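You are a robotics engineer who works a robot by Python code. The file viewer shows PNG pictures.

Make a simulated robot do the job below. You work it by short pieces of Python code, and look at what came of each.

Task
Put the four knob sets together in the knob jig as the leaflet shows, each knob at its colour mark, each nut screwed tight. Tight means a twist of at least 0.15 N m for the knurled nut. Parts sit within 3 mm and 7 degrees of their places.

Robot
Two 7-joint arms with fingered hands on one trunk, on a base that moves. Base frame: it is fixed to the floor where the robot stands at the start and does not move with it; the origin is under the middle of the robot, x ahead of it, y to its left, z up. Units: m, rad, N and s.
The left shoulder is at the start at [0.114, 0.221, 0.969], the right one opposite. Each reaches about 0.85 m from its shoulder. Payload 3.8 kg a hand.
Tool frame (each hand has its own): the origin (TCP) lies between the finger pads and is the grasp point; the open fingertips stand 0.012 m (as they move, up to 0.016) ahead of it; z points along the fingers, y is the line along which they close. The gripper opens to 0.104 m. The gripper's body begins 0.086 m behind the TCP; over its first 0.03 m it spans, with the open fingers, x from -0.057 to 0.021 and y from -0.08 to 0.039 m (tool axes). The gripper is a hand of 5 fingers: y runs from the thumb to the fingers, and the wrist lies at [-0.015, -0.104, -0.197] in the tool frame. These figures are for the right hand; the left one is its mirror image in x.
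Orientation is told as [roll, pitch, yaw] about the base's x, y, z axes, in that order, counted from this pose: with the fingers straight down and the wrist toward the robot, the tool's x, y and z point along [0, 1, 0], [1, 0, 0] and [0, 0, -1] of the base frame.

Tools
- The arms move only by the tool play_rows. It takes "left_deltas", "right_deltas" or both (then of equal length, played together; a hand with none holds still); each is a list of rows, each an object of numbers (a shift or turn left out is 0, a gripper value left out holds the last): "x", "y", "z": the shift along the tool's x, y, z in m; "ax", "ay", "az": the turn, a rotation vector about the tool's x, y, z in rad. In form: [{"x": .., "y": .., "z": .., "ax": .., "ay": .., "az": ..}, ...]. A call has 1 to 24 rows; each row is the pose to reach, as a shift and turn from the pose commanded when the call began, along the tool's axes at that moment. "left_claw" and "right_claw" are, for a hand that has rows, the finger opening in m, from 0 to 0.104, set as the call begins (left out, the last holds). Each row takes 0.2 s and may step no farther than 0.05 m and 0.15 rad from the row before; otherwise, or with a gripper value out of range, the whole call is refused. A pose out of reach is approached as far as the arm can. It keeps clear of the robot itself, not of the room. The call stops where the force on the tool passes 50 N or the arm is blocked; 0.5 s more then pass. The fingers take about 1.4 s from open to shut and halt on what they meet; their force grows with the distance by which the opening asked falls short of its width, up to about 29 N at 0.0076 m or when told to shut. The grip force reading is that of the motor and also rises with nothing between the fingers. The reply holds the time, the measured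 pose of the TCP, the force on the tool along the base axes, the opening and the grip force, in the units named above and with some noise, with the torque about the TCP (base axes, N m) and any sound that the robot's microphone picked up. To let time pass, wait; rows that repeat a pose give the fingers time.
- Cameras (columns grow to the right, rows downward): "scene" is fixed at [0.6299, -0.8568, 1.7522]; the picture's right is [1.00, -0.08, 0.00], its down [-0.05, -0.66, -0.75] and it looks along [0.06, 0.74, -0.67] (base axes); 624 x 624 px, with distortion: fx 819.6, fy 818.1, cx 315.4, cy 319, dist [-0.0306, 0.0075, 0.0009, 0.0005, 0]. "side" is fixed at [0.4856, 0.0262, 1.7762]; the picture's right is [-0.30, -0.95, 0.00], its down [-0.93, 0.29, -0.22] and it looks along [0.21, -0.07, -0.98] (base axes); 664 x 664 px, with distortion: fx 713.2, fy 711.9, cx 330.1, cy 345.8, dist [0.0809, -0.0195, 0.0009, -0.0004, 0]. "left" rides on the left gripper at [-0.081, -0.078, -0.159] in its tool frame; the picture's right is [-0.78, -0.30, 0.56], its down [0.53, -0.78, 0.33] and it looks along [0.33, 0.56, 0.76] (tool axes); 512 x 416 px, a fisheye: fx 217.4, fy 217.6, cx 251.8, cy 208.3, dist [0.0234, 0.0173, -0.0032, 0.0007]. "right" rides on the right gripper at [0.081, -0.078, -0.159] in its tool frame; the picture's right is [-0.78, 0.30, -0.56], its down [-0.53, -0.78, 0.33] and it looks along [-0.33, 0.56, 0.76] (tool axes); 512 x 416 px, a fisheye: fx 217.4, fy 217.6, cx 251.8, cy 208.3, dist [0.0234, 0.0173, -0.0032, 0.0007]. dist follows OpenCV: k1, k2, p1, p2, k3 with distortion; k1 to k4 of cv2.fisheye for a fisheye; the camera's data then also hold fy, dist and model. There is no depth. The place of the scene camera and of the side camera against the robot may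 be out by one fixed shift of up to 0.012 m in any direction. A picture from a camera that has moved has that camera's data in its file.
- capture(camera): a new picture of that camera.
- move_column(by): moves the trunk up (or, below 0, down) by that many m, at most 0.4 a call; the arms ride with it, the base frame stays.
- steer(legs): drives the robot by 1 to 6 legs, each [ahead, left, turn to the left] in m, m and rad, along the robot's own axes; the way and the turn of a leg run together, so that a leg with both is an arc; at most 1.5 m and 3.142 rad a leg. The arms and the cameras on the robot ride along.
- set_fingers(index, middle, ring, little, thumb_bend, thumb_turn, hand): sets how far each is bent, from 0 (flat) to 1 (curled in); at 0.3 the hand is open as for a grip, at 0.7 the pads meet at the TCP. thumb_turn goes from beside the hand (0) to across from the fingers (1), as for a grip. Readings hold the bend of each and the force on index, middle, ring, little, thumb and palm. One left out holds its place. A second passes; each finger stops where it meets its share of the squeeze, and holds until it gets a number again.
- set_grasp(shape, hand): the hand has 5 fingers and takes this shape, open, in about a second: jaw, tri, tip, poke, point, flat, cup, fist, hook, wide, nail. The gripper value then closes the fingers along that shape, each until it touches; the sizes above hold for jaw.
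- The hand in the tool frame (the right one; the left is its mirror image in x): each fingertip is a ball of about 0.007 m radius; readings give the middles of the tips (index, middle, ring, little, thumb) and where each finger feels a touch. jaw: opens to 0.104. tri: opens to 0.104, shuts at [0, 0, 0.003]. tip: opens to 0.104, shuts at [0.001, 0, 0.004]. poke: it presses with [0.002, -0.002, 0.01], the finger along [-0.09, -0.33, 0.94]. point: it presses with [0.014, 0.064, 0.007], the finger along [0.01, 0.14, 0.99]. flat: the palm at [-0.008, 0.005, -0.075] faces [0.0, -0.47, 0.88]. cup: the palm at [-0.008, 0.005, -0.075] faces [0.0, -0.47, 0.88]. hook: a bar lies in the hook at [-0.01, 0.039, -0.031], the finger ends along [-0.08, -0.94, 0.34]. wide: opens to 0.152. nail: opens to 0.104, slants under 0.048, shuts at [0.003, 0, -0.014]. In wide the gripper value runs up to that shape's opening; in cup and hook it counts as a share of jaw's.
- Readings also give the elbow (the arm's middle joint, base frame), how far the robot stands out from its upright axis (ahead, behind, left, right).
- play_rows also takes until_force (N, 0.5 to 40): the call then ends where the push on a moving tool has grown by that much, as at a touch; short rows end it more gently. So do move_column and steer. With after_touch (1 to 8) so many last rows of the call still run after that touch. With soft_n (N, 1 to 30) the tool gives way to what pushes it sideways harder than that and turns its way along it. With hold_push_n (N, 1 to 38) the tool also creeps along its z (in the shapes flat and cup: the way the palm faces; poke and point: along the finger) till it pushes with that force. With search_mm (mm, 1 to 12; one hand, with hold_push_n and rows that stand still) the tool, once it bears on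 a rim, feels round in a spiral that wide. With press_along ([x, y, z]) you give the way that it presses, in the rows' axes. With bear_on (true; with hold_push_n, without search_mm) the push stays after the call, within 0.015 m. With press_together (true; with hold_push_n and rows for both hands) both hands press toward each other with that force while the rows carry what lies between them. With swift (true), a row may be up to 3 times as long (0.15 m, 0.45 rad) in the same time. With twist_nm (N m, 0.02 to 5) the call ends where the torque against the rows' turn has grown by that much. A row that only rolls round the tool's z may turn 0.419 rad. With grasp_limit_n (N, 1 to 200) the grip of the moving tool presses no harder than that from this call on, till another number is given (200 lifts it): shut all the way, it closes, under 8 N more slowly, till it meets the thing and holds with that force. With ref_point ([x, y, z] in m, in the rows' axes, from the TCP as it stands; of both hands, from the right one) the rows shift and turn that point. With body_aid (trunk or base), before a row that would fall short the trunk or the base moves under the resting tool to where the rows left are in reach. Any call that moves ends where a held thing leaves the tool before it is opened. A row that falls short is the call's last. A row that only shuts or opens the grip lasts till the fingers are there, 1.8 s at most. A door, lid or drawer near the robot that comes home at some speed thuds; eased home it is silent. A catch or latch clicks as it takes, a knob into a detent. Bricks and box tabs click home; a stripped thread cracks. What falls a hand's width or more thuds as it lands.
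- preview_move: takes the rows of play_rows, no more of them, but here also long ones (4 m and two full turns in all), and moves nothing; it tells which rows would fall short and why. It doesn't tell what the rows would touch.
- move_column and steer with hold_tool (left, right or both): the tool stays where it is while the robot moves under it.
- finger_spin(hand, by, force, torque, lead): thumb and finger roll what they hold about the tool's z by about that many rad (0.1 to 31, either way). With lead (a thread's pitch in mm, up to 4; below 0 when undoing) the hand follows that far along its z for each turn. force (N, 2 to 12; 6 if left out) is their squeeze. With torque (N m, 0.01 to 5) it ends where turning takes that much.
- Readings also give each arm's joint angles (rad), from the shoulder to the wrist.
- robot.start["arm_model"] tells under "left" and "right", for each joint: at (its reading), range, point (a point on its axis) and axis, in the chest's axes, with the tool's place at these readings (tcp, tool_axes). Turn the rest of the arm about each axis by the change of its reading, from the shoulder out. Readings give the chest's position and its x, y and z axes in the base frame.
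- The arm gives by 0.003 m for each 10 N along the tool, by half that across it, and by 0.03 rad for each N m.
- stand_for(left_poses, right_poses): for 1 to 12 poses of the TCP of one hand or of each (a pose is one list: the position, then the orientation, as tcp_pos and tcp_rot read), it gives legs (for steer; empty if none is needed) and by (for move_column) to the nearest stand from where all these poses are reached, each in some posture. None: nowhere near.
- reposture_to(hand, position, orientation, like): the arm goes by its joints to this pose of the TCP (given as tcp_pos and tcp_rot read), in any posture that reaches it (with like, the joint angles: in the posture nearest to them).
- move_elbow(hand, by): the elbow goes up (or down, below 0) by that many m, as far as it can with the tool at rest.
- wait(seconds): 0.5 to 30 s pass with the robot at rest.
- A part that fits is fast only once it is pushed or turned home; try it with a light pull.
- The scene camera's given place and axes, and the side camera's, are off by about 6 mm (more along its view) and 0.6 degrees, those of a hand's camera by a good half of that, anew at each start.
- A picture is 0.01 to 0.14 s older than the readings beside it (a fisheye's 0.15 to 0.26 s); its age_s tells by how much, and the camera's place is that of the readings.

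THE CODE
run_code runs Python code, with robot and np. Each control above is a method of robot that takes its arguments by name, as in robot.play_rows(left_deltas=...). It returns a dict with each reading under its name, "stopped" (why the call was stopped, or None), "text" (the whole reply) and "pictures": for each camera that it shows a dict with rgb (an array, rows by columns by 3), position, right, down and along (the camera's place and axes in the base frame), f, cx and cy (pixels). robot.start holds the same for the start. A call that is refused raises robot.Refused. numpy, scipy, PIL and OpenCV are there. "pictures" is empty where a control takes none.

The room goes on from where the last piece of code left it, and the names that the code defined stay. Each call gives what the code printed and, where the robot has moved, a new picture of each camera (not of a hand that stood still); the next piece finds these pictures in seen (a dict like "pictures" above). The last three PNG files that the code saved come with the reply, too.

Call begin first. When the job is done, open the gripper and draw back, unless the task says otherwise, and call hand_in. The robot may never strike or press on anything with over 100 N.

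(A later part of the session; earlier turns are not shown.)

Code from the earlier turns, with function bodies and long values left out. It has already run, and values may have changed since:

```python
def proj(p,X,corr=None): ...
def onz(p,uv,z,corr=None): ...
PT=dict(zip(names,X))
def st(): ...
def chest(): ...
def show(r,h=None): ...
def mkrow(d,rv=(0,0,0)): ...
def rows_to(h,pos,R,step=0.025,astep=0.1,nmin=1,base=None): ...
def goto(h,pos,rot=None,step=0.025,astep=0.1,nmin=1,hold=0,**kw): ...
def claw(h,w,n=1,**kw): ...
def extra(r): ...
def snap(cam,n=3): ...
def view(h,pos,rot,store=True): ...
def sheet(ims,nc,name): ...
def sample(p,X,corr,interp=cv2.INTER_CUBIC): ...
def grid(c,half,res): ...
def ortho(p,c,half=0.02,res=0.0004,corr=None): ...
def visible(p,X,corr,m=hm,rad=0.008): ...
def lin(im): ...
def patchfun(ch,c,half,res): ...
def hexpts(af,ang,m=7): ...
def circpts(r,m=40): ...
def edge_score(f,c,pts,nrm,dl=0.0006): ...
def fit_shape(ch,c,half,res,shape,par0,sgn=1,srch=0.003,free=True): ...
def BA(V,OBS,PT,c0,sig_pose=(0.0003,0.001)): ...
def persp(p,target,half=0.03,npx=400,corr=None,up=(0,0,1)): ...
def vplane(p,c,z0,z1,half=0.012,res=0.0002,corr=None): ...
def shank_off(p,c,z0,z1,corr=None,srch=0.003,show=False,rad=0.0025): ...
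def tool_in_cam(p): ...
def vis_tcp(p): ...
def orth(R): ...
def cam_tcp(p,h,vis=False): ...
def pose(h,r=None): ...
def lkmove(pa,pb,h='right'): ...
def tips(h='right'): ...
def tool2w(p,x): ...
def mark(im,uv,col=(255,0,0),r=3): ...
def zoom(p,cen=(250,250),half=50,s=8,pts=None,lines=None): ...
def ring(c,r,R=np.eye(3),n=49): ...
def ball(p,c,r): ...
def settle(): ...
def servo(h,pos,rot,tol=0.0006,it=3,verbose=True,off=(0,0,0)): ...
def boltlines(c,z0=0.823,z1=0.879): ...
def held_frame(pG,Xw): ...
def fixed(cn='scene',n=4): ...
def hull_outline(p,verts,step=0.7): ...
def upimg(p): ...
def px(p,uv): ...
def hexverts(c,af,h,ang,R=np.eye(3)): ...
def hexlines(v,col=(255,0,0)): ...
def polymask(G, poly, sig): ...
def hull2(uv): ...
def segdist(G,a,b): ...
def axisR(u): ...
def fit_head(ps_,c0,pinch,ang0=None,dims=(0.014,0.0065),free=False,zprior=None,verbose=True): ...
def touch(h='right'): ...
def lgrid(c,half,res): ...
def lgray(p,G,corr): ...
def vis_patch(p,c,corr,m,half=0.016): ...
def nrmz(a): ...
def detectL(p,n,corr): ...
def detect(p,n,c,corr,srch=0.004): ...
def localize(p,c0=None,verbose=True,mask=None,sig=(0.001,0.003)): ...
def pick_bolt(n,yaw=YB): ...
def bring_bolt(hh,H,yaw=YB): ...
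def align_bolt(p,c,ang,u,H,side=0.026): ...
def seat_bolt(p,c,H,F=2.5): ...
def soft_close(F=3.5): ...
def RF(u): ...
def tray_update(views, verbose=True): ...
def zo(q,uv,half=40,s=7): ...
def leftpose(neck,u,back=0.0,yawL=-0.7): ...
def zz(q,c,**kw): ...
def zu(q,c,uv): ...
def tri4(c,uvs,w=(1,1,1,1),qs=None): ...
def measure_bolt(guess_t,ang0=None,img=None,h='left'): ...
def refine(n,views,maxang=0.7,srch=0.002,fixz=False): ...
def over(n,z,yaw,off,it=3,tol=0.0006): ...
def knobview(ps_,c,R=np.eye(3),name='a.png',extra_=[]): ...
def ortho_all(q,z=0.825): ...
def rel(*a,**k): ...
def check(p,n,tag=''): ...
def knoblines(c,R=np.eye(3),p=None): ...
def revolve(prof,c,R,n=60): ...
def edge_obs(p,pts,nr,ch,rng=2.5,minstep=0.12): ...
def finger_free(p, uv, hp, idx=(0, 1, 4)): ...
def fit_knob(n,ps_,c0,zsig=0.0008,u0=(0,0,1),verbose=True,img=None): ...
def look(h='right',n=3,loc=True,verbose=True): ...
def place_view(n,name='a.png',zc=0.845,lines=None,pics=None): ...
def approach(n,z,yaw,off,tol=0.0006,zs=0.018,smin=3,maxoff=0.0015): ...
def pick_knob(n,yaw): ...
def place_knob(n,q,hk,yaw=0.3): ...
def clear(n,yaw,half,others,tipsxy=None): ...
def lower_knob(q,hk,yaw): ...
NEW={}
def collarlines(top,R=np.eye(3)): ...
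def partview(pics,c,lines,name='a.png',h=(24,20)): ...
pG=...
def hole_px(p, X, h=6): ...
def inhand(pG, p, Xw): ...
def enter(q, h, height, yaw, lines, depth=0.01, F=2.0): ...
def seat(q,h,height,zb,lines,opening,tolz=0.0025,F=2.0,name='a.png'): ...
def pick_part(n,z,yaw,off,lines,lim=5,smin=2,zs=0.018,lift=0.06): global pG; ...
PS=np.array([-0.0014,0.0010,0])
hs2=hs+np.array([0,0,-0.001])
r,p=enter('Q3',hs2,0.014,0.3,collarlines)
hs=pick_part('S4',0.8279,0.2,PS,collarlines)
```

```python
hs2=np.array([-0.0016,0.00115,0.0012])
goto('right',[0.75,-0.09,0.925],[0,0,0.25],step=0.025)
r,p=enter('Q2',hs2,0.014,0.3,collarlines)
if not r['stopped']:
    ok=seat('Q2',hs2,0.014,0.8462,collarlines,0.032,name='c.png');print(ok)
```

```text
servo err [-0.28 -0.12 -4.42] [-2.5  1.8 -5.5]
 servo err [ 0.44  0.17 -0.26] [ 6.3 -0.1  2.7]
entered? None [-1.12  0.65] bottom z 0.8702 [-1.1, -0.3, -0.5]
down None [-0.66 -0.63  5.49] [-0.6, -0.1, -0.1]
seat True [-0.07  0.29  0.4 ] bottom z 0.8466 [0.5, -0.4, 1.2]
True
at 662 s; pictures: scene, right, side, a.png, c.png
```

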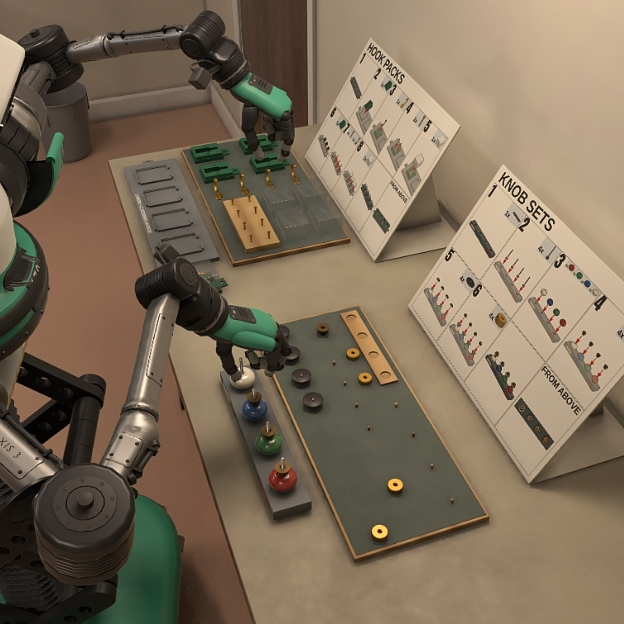

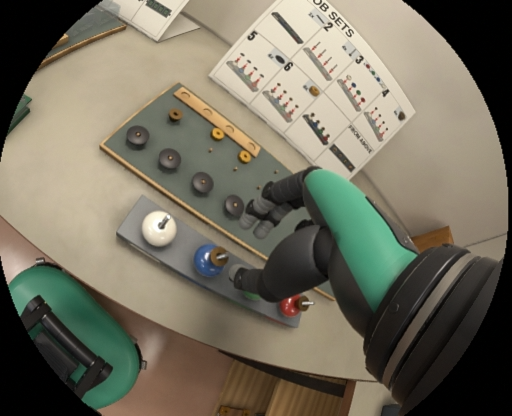

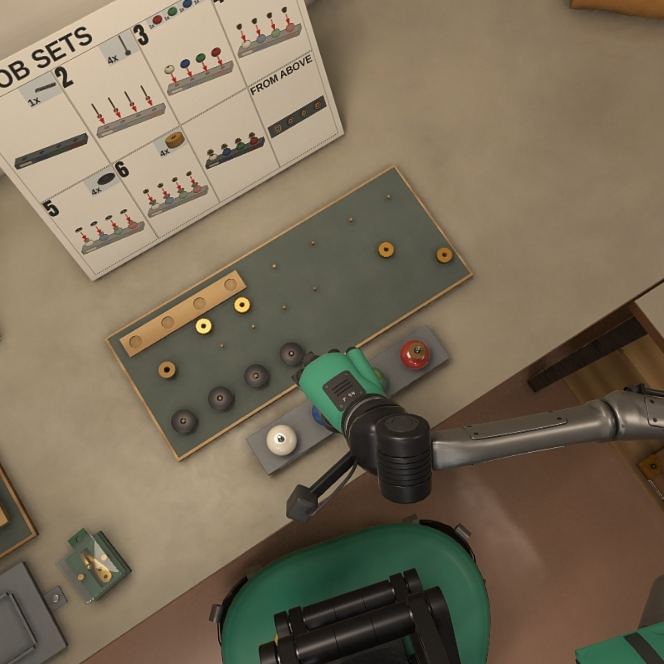

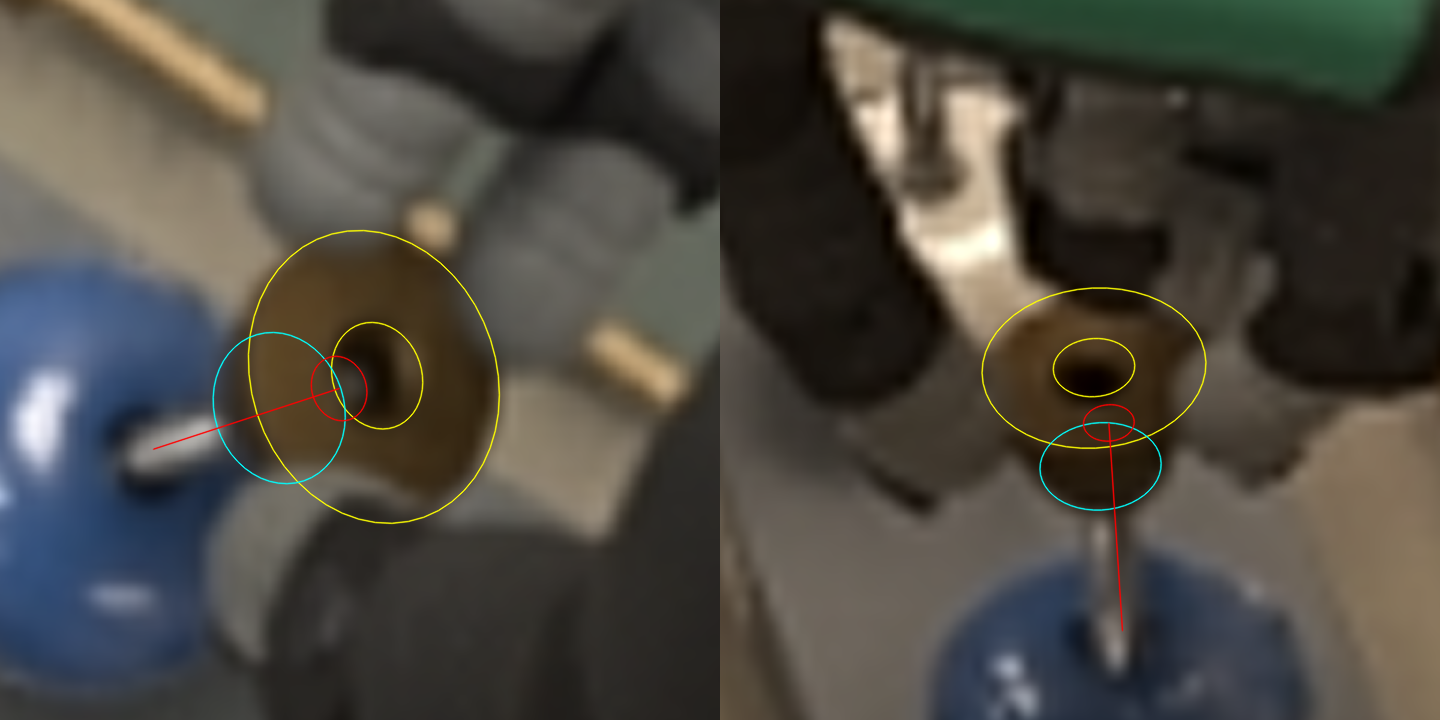

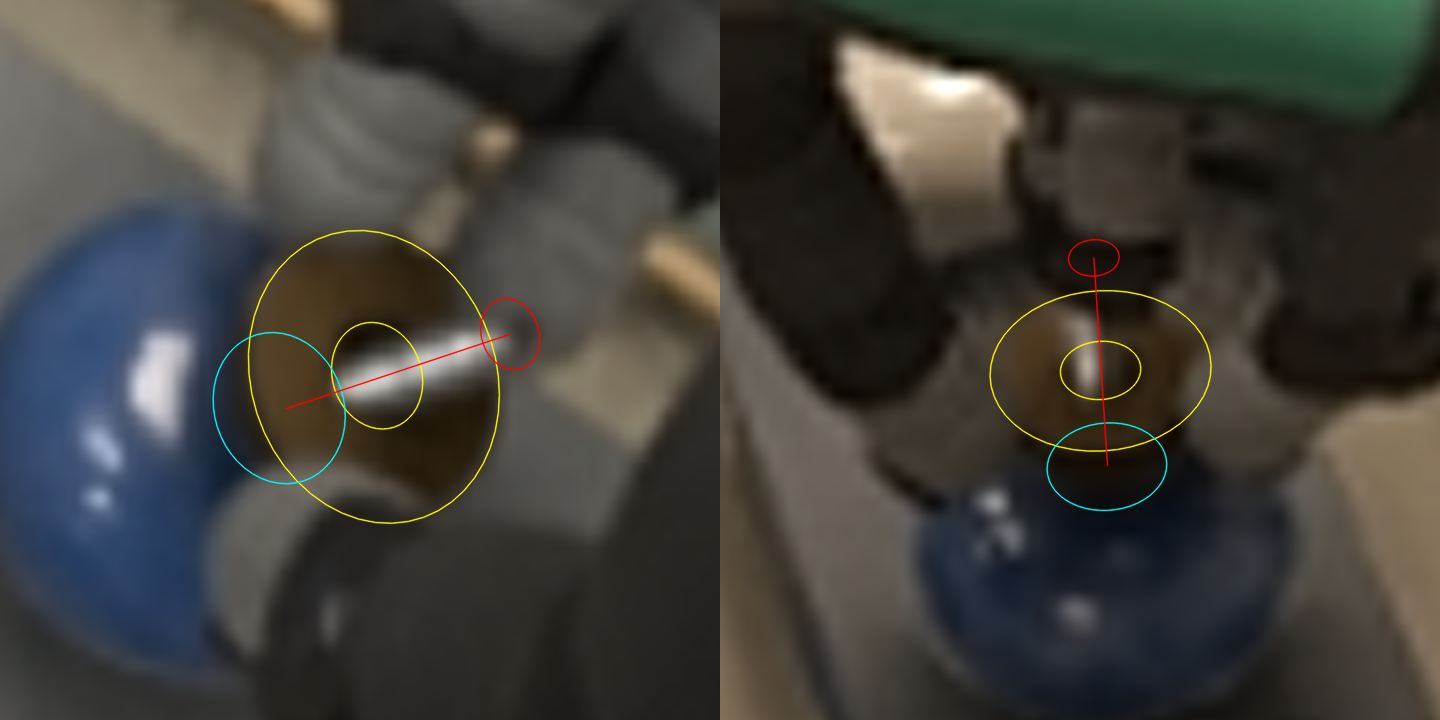

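```python
hs=pick_part('S1',0.8279,0.35,PS,collarlines);show(st(),'right')
```

```text
above S1 seen off [ 0.12 -0.02] [10.8] score 3.0
  near S1 seen off [ 0.19 -0.26] [10.9] score 2.7
 servo err [-0.89 -0.62  0.06] [ 2.  -0.7  2.6]
 servo err [-1.01 -0.56 -0.06] [ 2.2 -0.5  2.8]
 servo err [0.91 0.24 0.43] [ 2.3 -0.7  2.6]
  at S1 seen off [ 0.3  -0.06] [11.] score 2.5
0.014 [3.2, 1.8, 0.0, 0.0, 4.8, 0.1] [-0.5, -1.4, -0.4] right_touch: [[0.0057, 0.0086, 0.0037], [-0.0052, 0.0098, 0.004], -, -, [-0.0014, -0.0101, 0.0038]]
0.014 [3.2, 1.9, 0.1, 0.0, 4.8, 0.1]
  moved in hand [-0.36 -1.06  0.  ] -> [-1.85  0.87  1.  ]
t=676.0 stopped=None
 right pos [0.716  0.1837 0.9048] rot [-0.001  0.004  0.347] F [-0.1, 0.3, -0.1] M [0.0, 0.01, -0.02] w 0.0140 gf 5.2 ff [3.2, 1.9, 0.1, 0.0, 4.8, 0.1] q [ 1.44  0.1  -1.39  1.47 -2.4   1.33 -2.13]
at 676 s; pictures: scene, right, side, b.png
```

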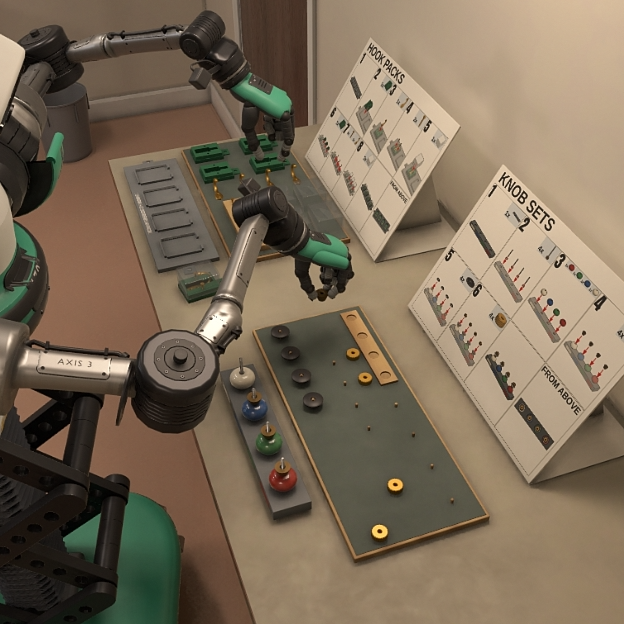

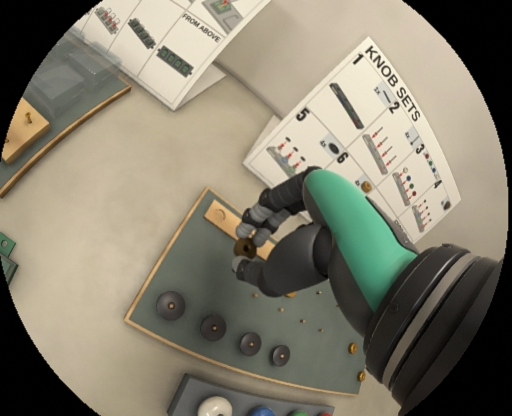

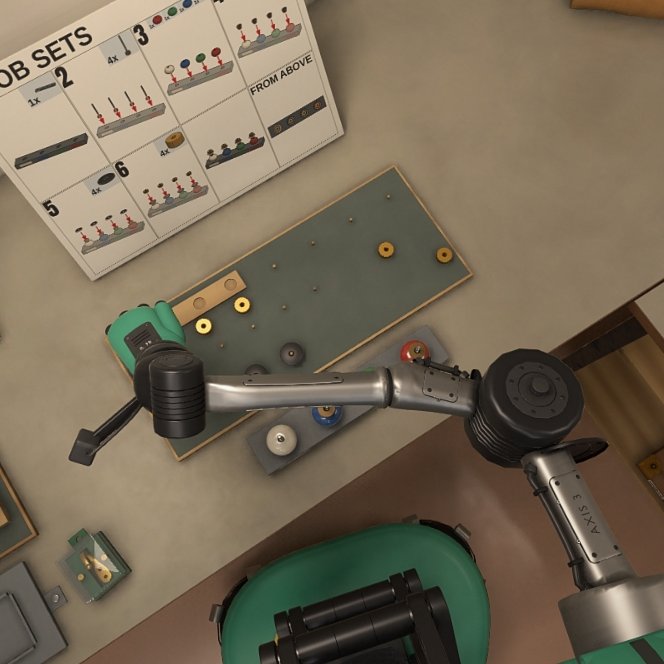

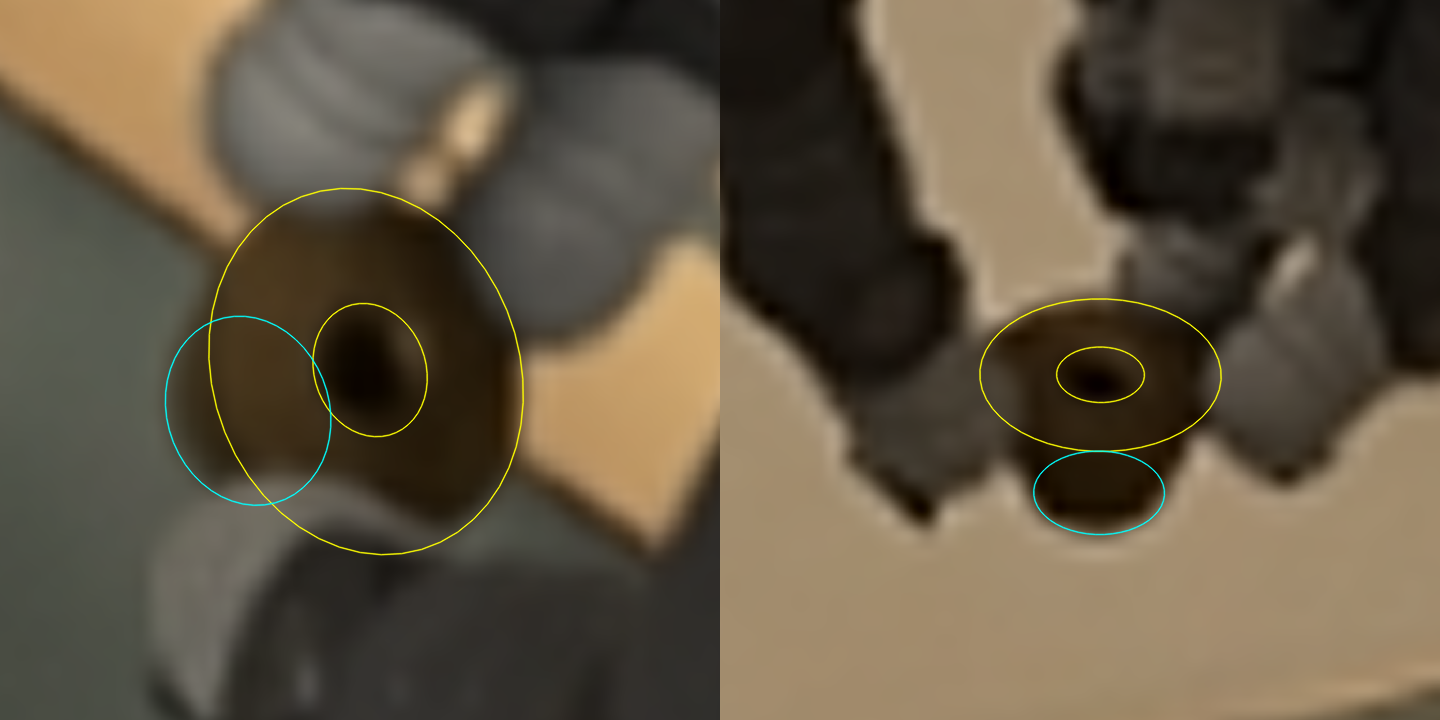

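```python
goto('right',[0.68,0.15,0.925],[0,0,0.35],step=0.025)
r,p=enter('Q1',hs,0.014,0.35,collarlines)
if not r['stopped']:
    ok=seat('Q1',hs,0.014,0.8462,collarlines,0.032,name='c.png');print(ok)
```

```text
servo err [-0.17  0.4  -5.99] [-2.5 -2.7  3.7]
 servo err [ 0.54  0.18 -0.1 ] [-2.8 -2.8  3.3]
 servo err [-0.6  -0.2   0.28] [-2.7 -2.8  3.9]
 servo err [-0.61 -0.12  0.31] [-2.6 -2.8  4. ]
entered? None [-0.13 -0.47] bottom z 0.8708 [0.4, 0.0, -0.3]
down None [0.14 0.05 5.4 ] [-0.3, -0.2, 0.0]
seat True [-0.03  0.12  0.06] bottom z 0.8463 [-0.2, -0.1, 0.6]
True
at 696 s; pictures: scene, right, side, a.png, c.png
```

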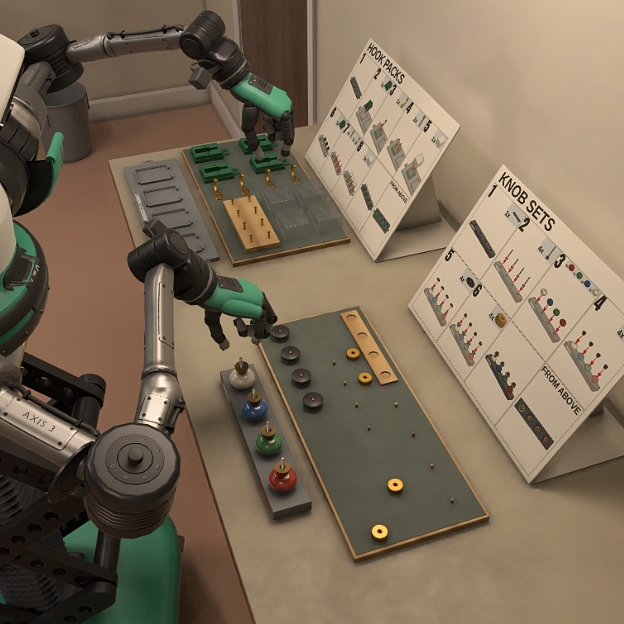

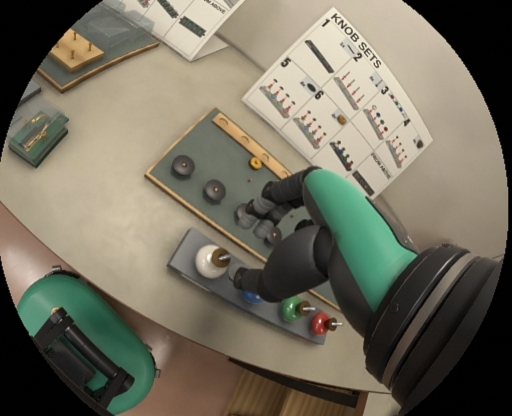

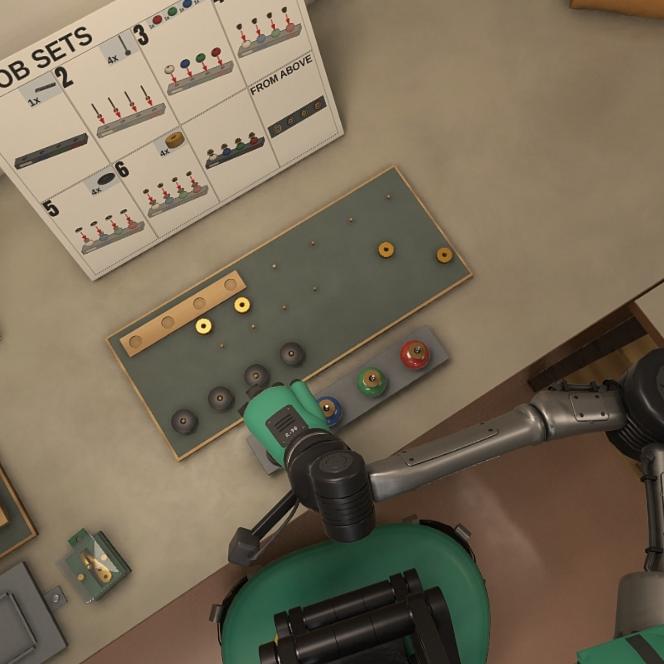

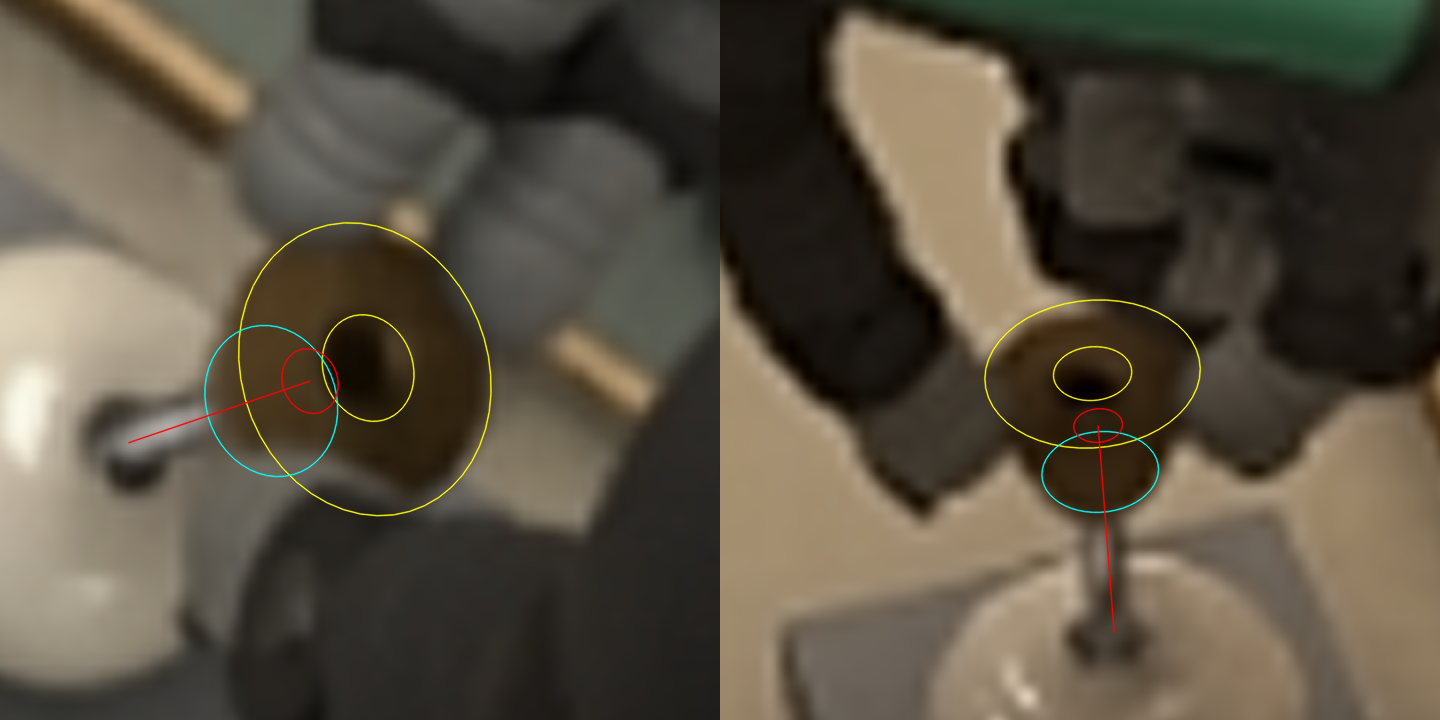

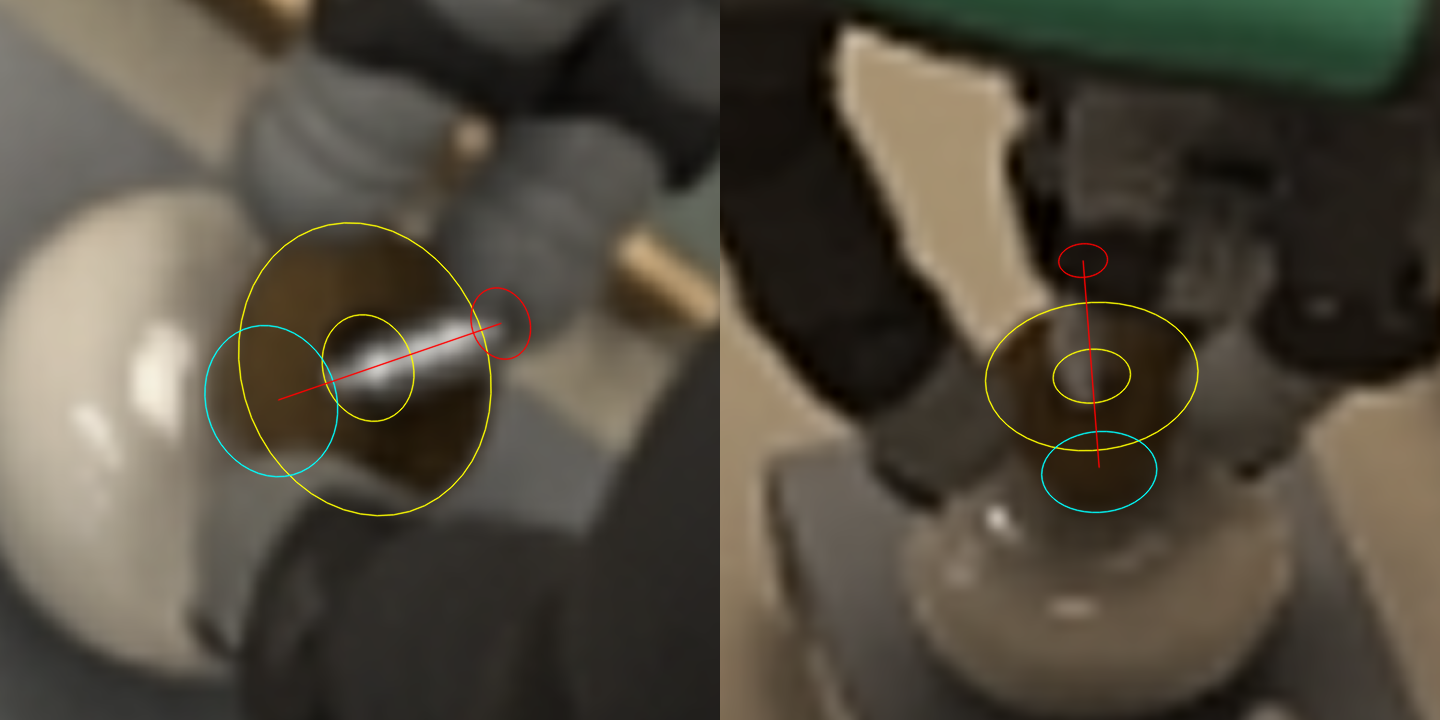

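```python
claw('right',0.042,n=2)
goto('right',(0.67,0.08,0.915),[0,0,0.27],step=0.03)
VD_=[]
for pos,yw in [((0.68,0.06,0.865),0.2),((0.74,0.02,0.865),0.1),((0.79,-0.07,0.85),0.0),((0.84,0.08,0.865),0.1),((0.76,0.16,0.865),0.2)]:
    goto('right',pos,[0,0,yw],step=0.03);settle();VD_.append(look(verbose=False))
goto('right',(0.80,-0.05,0.92),[0,0,0.1],step=0.03)
goto('right',(0.78,-0.42,0.95),[0,0,0.1],step=0.035);settle()
ps=fixed('scene');pd=fixed('side')
def disclines(c,zr=0.822): return [(ring(np.r_[c[:2],zr],.016),(255,255,0)),(ring(c,.002),(255,0,0))]
sheet([zoom(q,proj(q,PT[n],q['corr']),*((30,6) if q['cam']=='right' else (20,9)),lines=disclines(PT[n])) for n in ['D4','D3','D2'] for q in VD_[:4]+[ps]],5,'a.png')
for n in ['D1','D2','D3','D4','N1','N2']:
    NEW[n]=refine(n,VD_+[ps,pd],maxang=0.9,srch=0.003)
```

```text
D1 4 mean [-0.25 -0.04  0.  ] sd [0.03 0.18] tri [-0.25  0.07 -0.2 ] [1.88]
D2 5 mean [-0.14 -0.11  0.  ] sd [0.14 0.24] tri [-0.11 -0.03 -0.34] [1.86]
D3 5 mean [ 0.18 -0.11  0.  ] sd [0.15 0.14] tri [ 0.21 -0.11 -0.16] [1.78]
D4 5 mean [-0.06 -0.08 -0.  ] sd [0.05 0.21] tri [-0.04 -0.07 -0.23] [1.85]
N1 6 mean [0.07 0.01 0.  ] sd [0.12 0.13] tri [ 0.11  0.05 -0.13] [10.6]
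N2 4 mean [-0.03 -0.08  0.  ] sd [0.16 0.15] tri [ 0.04 -0.05 -0.25] [10.56]
at 713 s; pictures: scene, right, side, a.png
```

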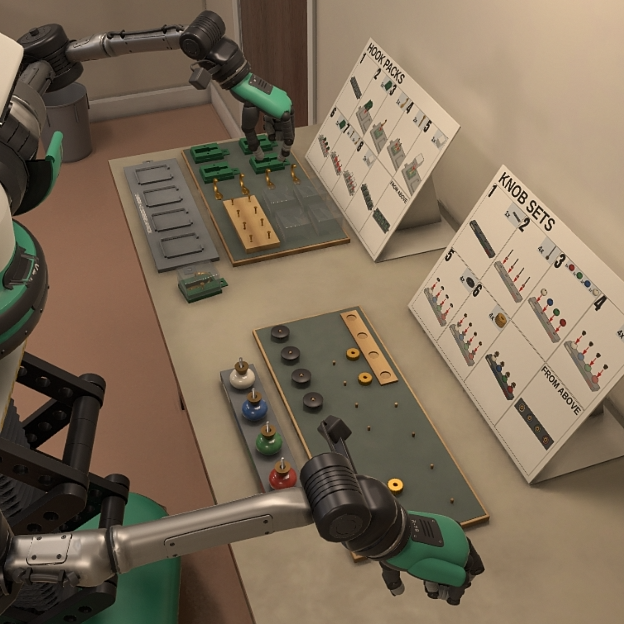

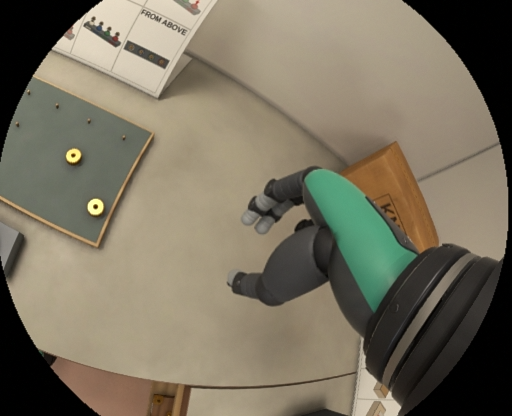

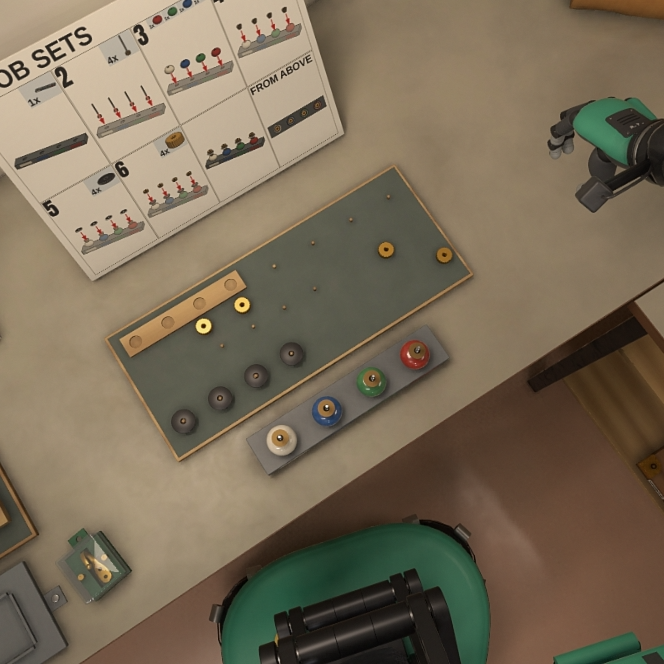

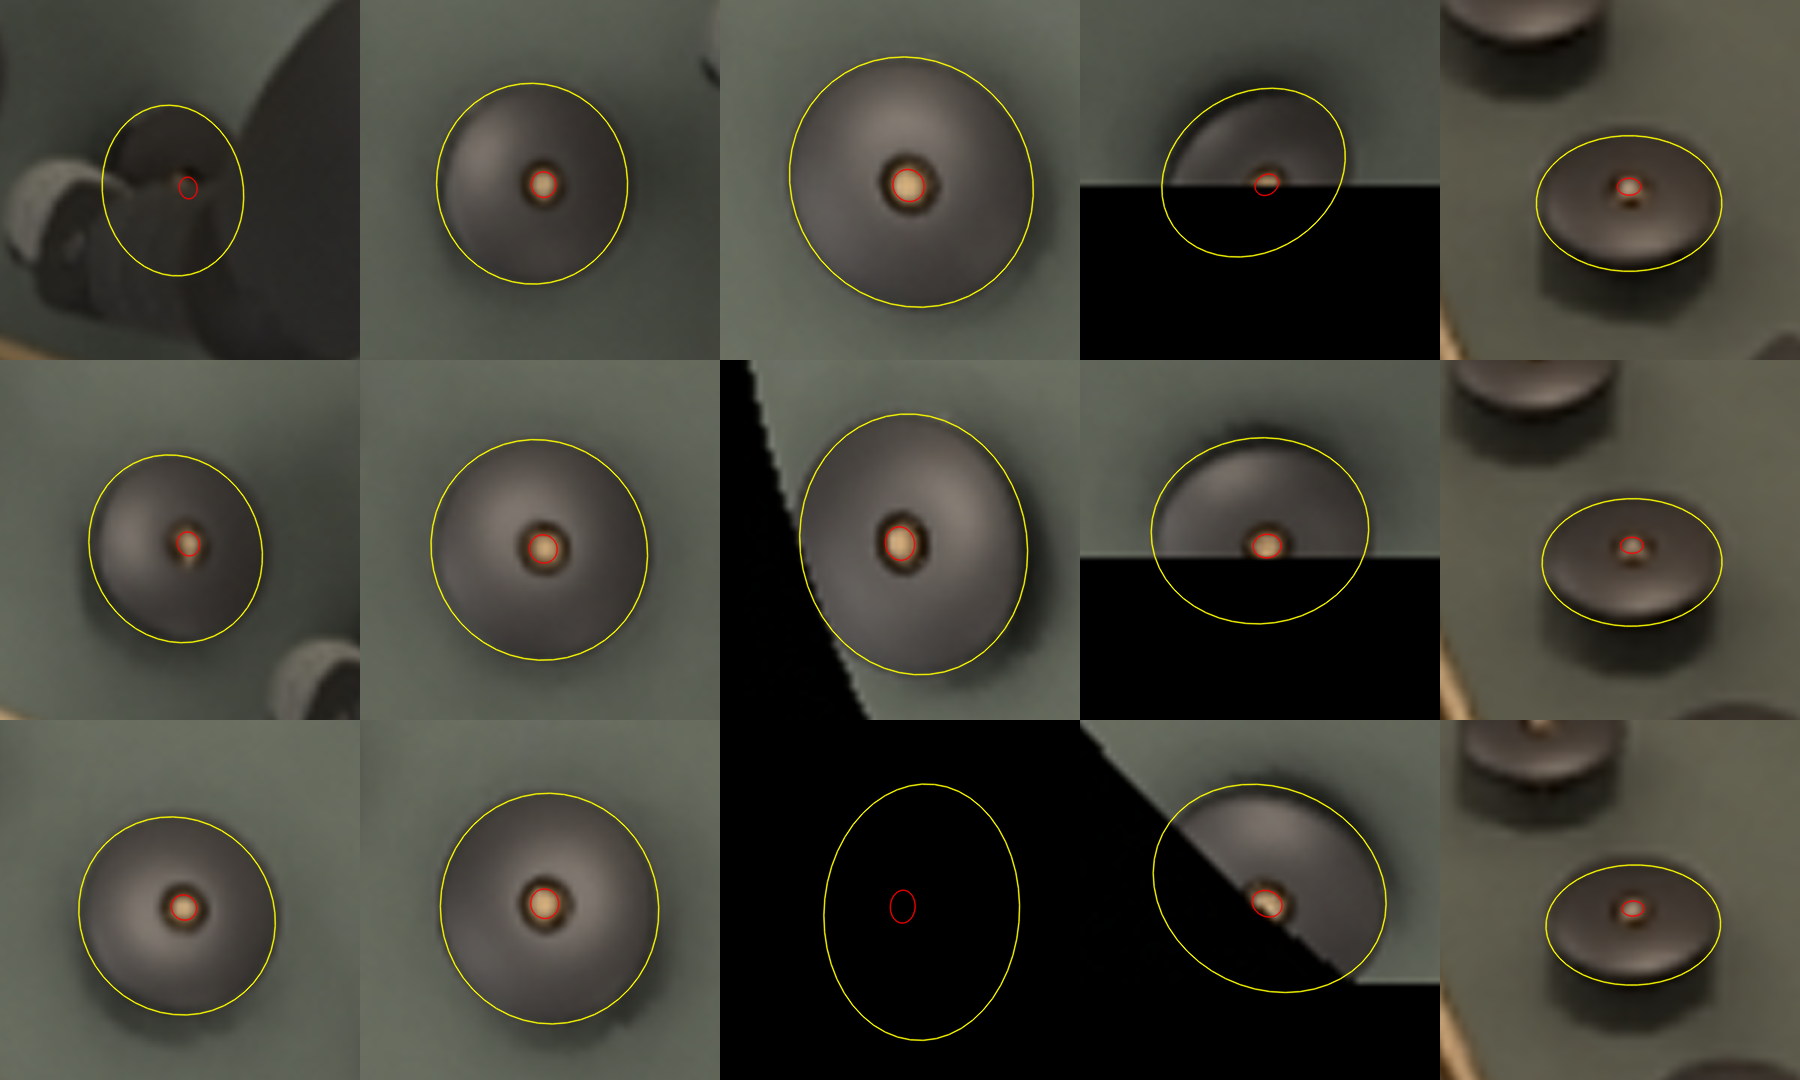

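```python
for n in ['D1','D2','D3','D4']: PT[n][:2]=NEW[n][:2];PT[n][2]=0.8259
def disclines(t,R=np.eye(3)):
    # t: top centre of the disc (0.8259 on the peg)
    return [(ring(t-R[:,2]*0.0022,.016,R),(255,255,0)),(ring(t-R[:,2]*0.004,.016,R),(0,255,255)),(ring(t,.004,R),(255,255,0))]
def pick_disc(n,yaw=0.25,z=0.8263,off=np.array([-0.0014,0.0010,0])):
    global pG
    goto('right',np.r_[PT[n][:2],0.915],[0,0,yaw],step=0.03)
    p=approach(n,z,yaw,off,smin=2)
    if p is None: return None
    pG=p
    r=claw('right',0.0,n=3,grasp_limit_n=5);print(r['right_width'],r['right_finger forces'],r['right_force'],touch())
    r=rel('right',[0,0,0.012],n=8,until_force=3)
    if r['stopped']: print('ABORT lift');show(r,'right');return None
    r=rel('right',[0,0,0.07],n=7);r=settle();print(r['right_width'],r['right_finger forces'],touch())
    p=look(verbose=False);ps=fixed('scene');h=held_frame(pG,PT[n]);print('h0',np.round(h*1e3,2))
    sheet([zoom(q,proj(q,t,q['corr']),24,12,lines=disclines(t)) for q,t in [(pG,PT[n]),(p,tool2w(p,h)),(ps,tool2w(p,h))]],3,'b.png')
    return h
hd=pick_disc('D4')
```

```text
above D4 seen off [ 0.32 -0.06] [2.] score 6.6
  near D4 seen off [ 0.21 -0.32] [2.] score 6.8
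 servo err [-0.19  1.25 -0.97] [-4.   2.4 -2.6]
 servo err [ 0.27 -0.05  0.1 ] [-4.   2.4 -2.5]
  at D4 seen off [ 0.27 -0.51] [1.8] score 6.4
0.0242 [2.8, 1.2, 0.0, 0.1, 4.1, 0.0] [0.2, 0.4, 0.5] right_touch: [[0.006, 0.0144, 0.0052], [-0.0054, 0.0149, 0.0039], -, -, [-0.0001, -0.0141, 0.0032]]
0.024 [3.9, 1.9, 0.0, 0.0, 5.2, 0.0] right_touch: [[0.0059, 0.014, 0.0056], [-0.0051, 0.0149, 0.0038], -, -, [0.0001, -0.0141, 0.0039]]
h0 [-1.52  1.25  0.3 ]
at 728 s; pictures: scene, right, side, b.png
```

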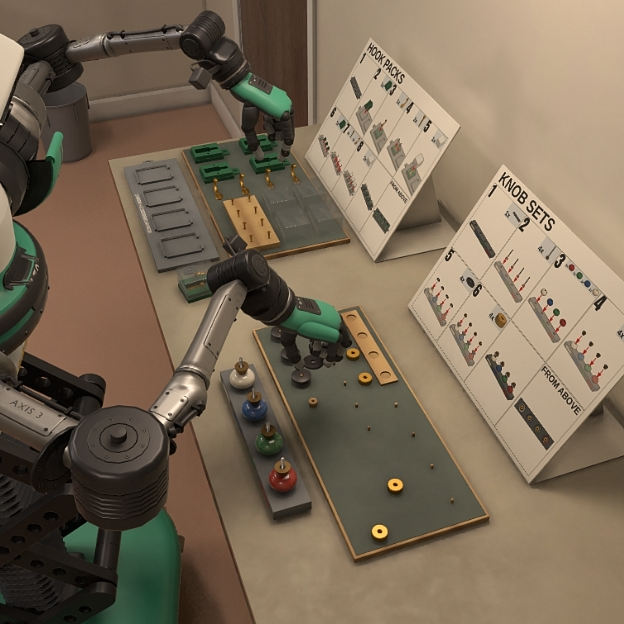

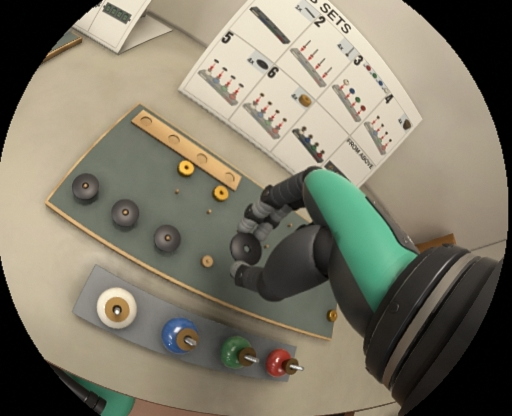

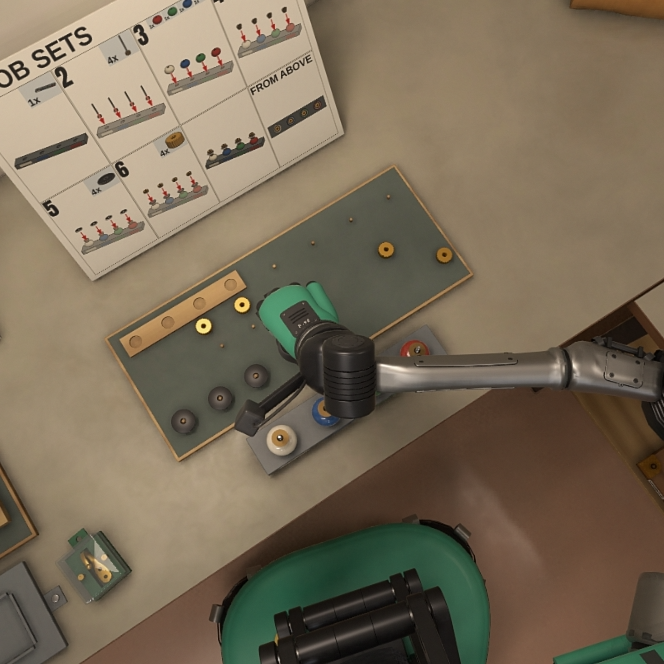

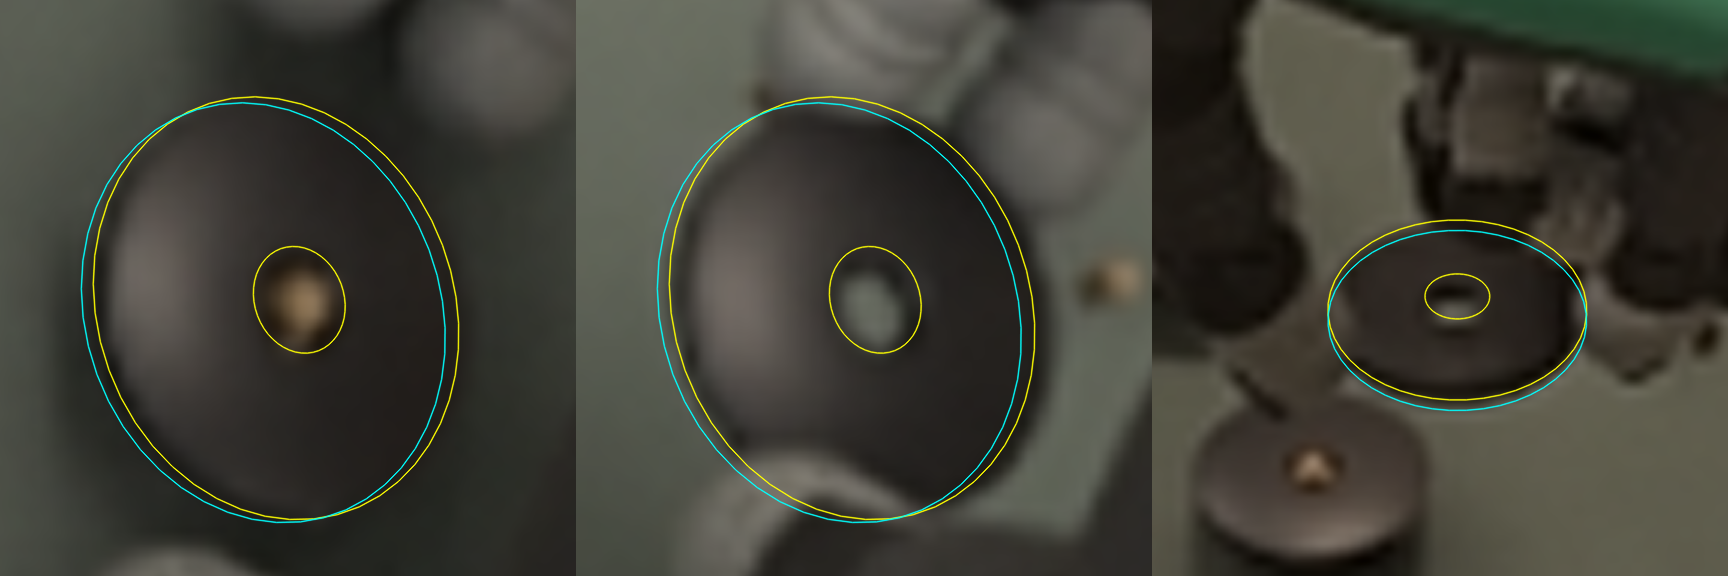

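```python
def disc_hole(p,h):
    X=tool2w(p,h+[0,0,0.0012]);uv=proj(p,X,p['corr']);s=8
    im=zoom(p,uv,12,s).astype(float)[...,1];o=np.array([int(uv[0]-12),int(uv[1]-12)])
    c=(uv-o+.5)*s-.5;yy,xx=np.mgrid[:im.shape[0],:im.shape[1]]
    for k in range(4):
        d=np.hypot(xx-c[0],yy-c[1])/s;m=d<3.8;hi=np.percentile(im[m],98);lo=np.median(im[(d>4.2)&(d<5.5)])
        w=np.clip(im-(lo+0.45*(hi-lo)),0,None)*m;c=np.array([(w*xx).sum(),(w*yy).sum()])/w.sum()
    B=held_frame(p,onz(p,(c+.5)/s-.5+o,X[2],p['corr']));B[2]=h[2];print('  hole in hand',np.round(B*1e3,2),'contrast %.0f'%(hi-lo));return B
def disclines(t,R=np.eye(3)):
    return [(ring(t-R[:,2]*0.0012,.016,R),(255,255,0)),(ring(t-R[:,2]*0.003,.016,R),(0,255,255)),(ring(t,.004,R),(255,255,0))]
p=look(verbose=False);hd2=disc_hole(p,hd)
goto('right',[0.67,-0.08,0.915],[0,0,0.3],step=0.025)
r,p=enter('Q4',hd2,0.0035,0.3,disclines,depth=0.009,F=1.5)
```

```text
hole in hand [-2.06  0.79  0.3 ] contrast 62
 servo err [-0.61  0.06 -5.35] [-0.1  4.2  4.9]
 servo err [-0.02  0.11 -0.2 ] [-0.9 -4.5 -3.9]
entered? None [-0.71 -0.62] bottom z 0.8713 [-0.6, 0.6, -1.1]
at 737 s; pictures: scene, right, side, a.png
```

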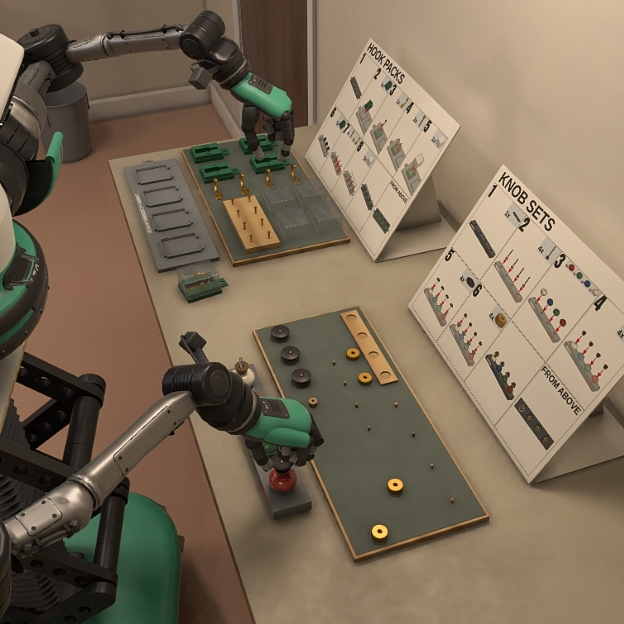

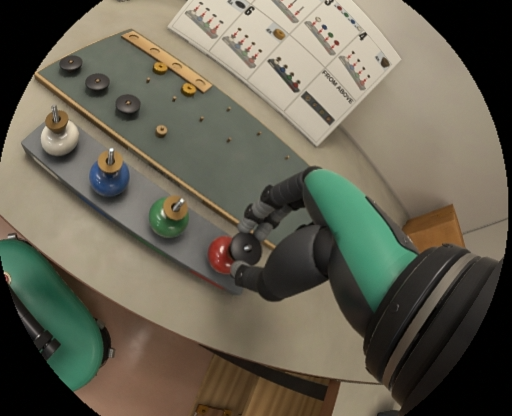

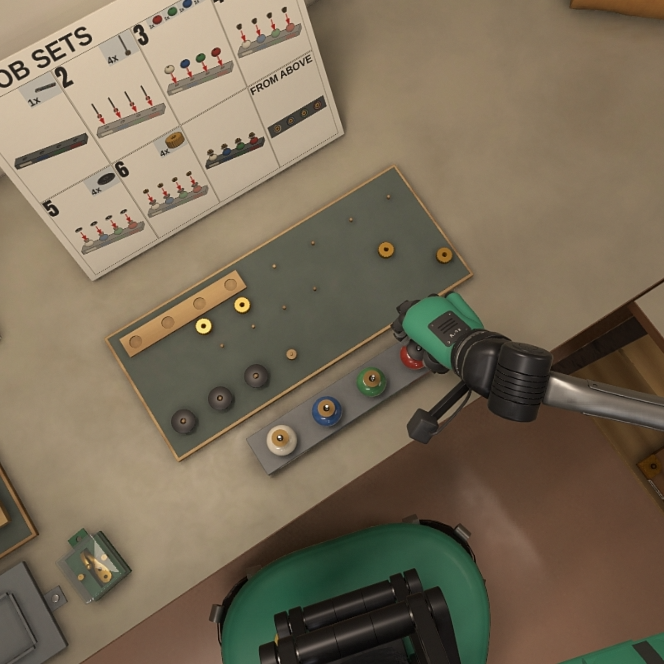

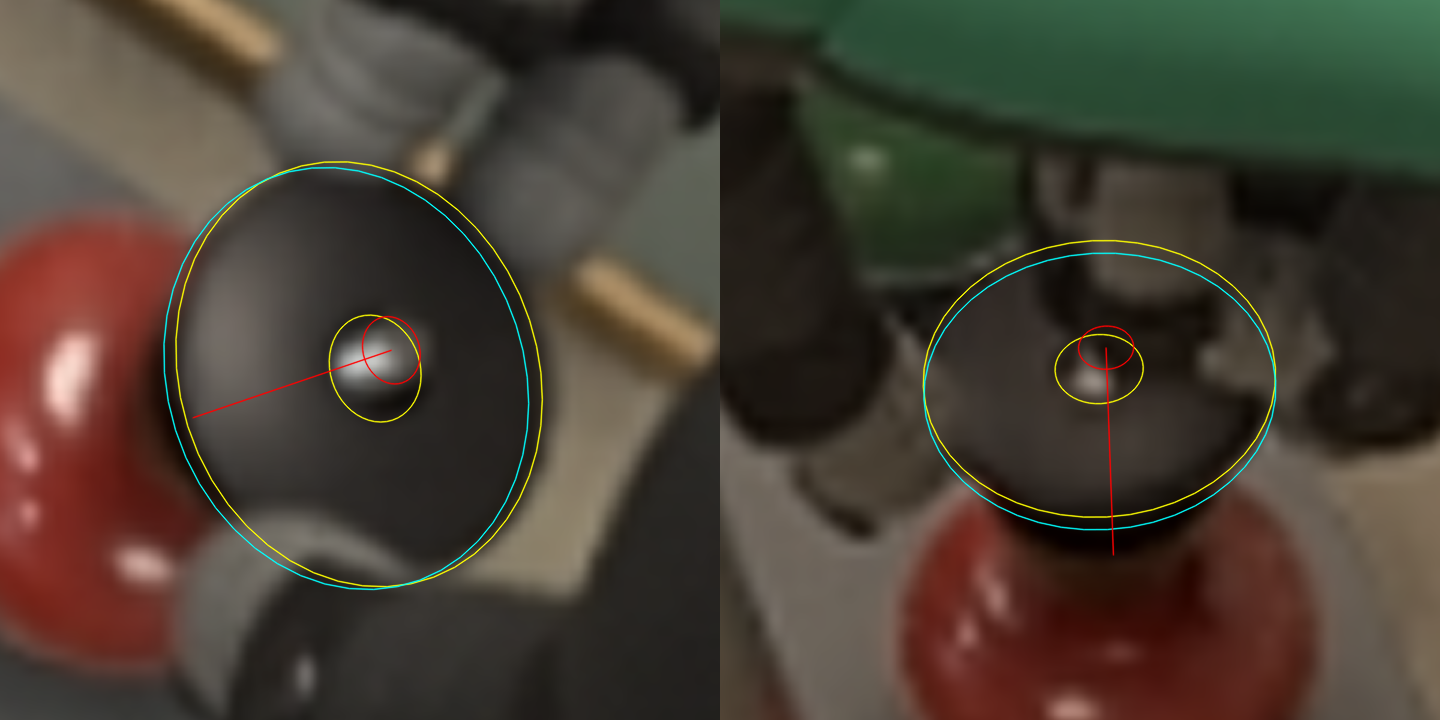

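```python
ok=seat('Q4',hd2,0.0035,0.860,disclines,0.042,name='c.png',F=1.5);print(ok)
```

```text
down None [0.89 1.07 5.21] [1.9, 0.6, 0.2]
seat True [0.42 0.75 0.55] bottom z 0.8606 [-0.4, 0.3, 0.9]
True
at 745 s; pictures: scene, right, side, c.png
```

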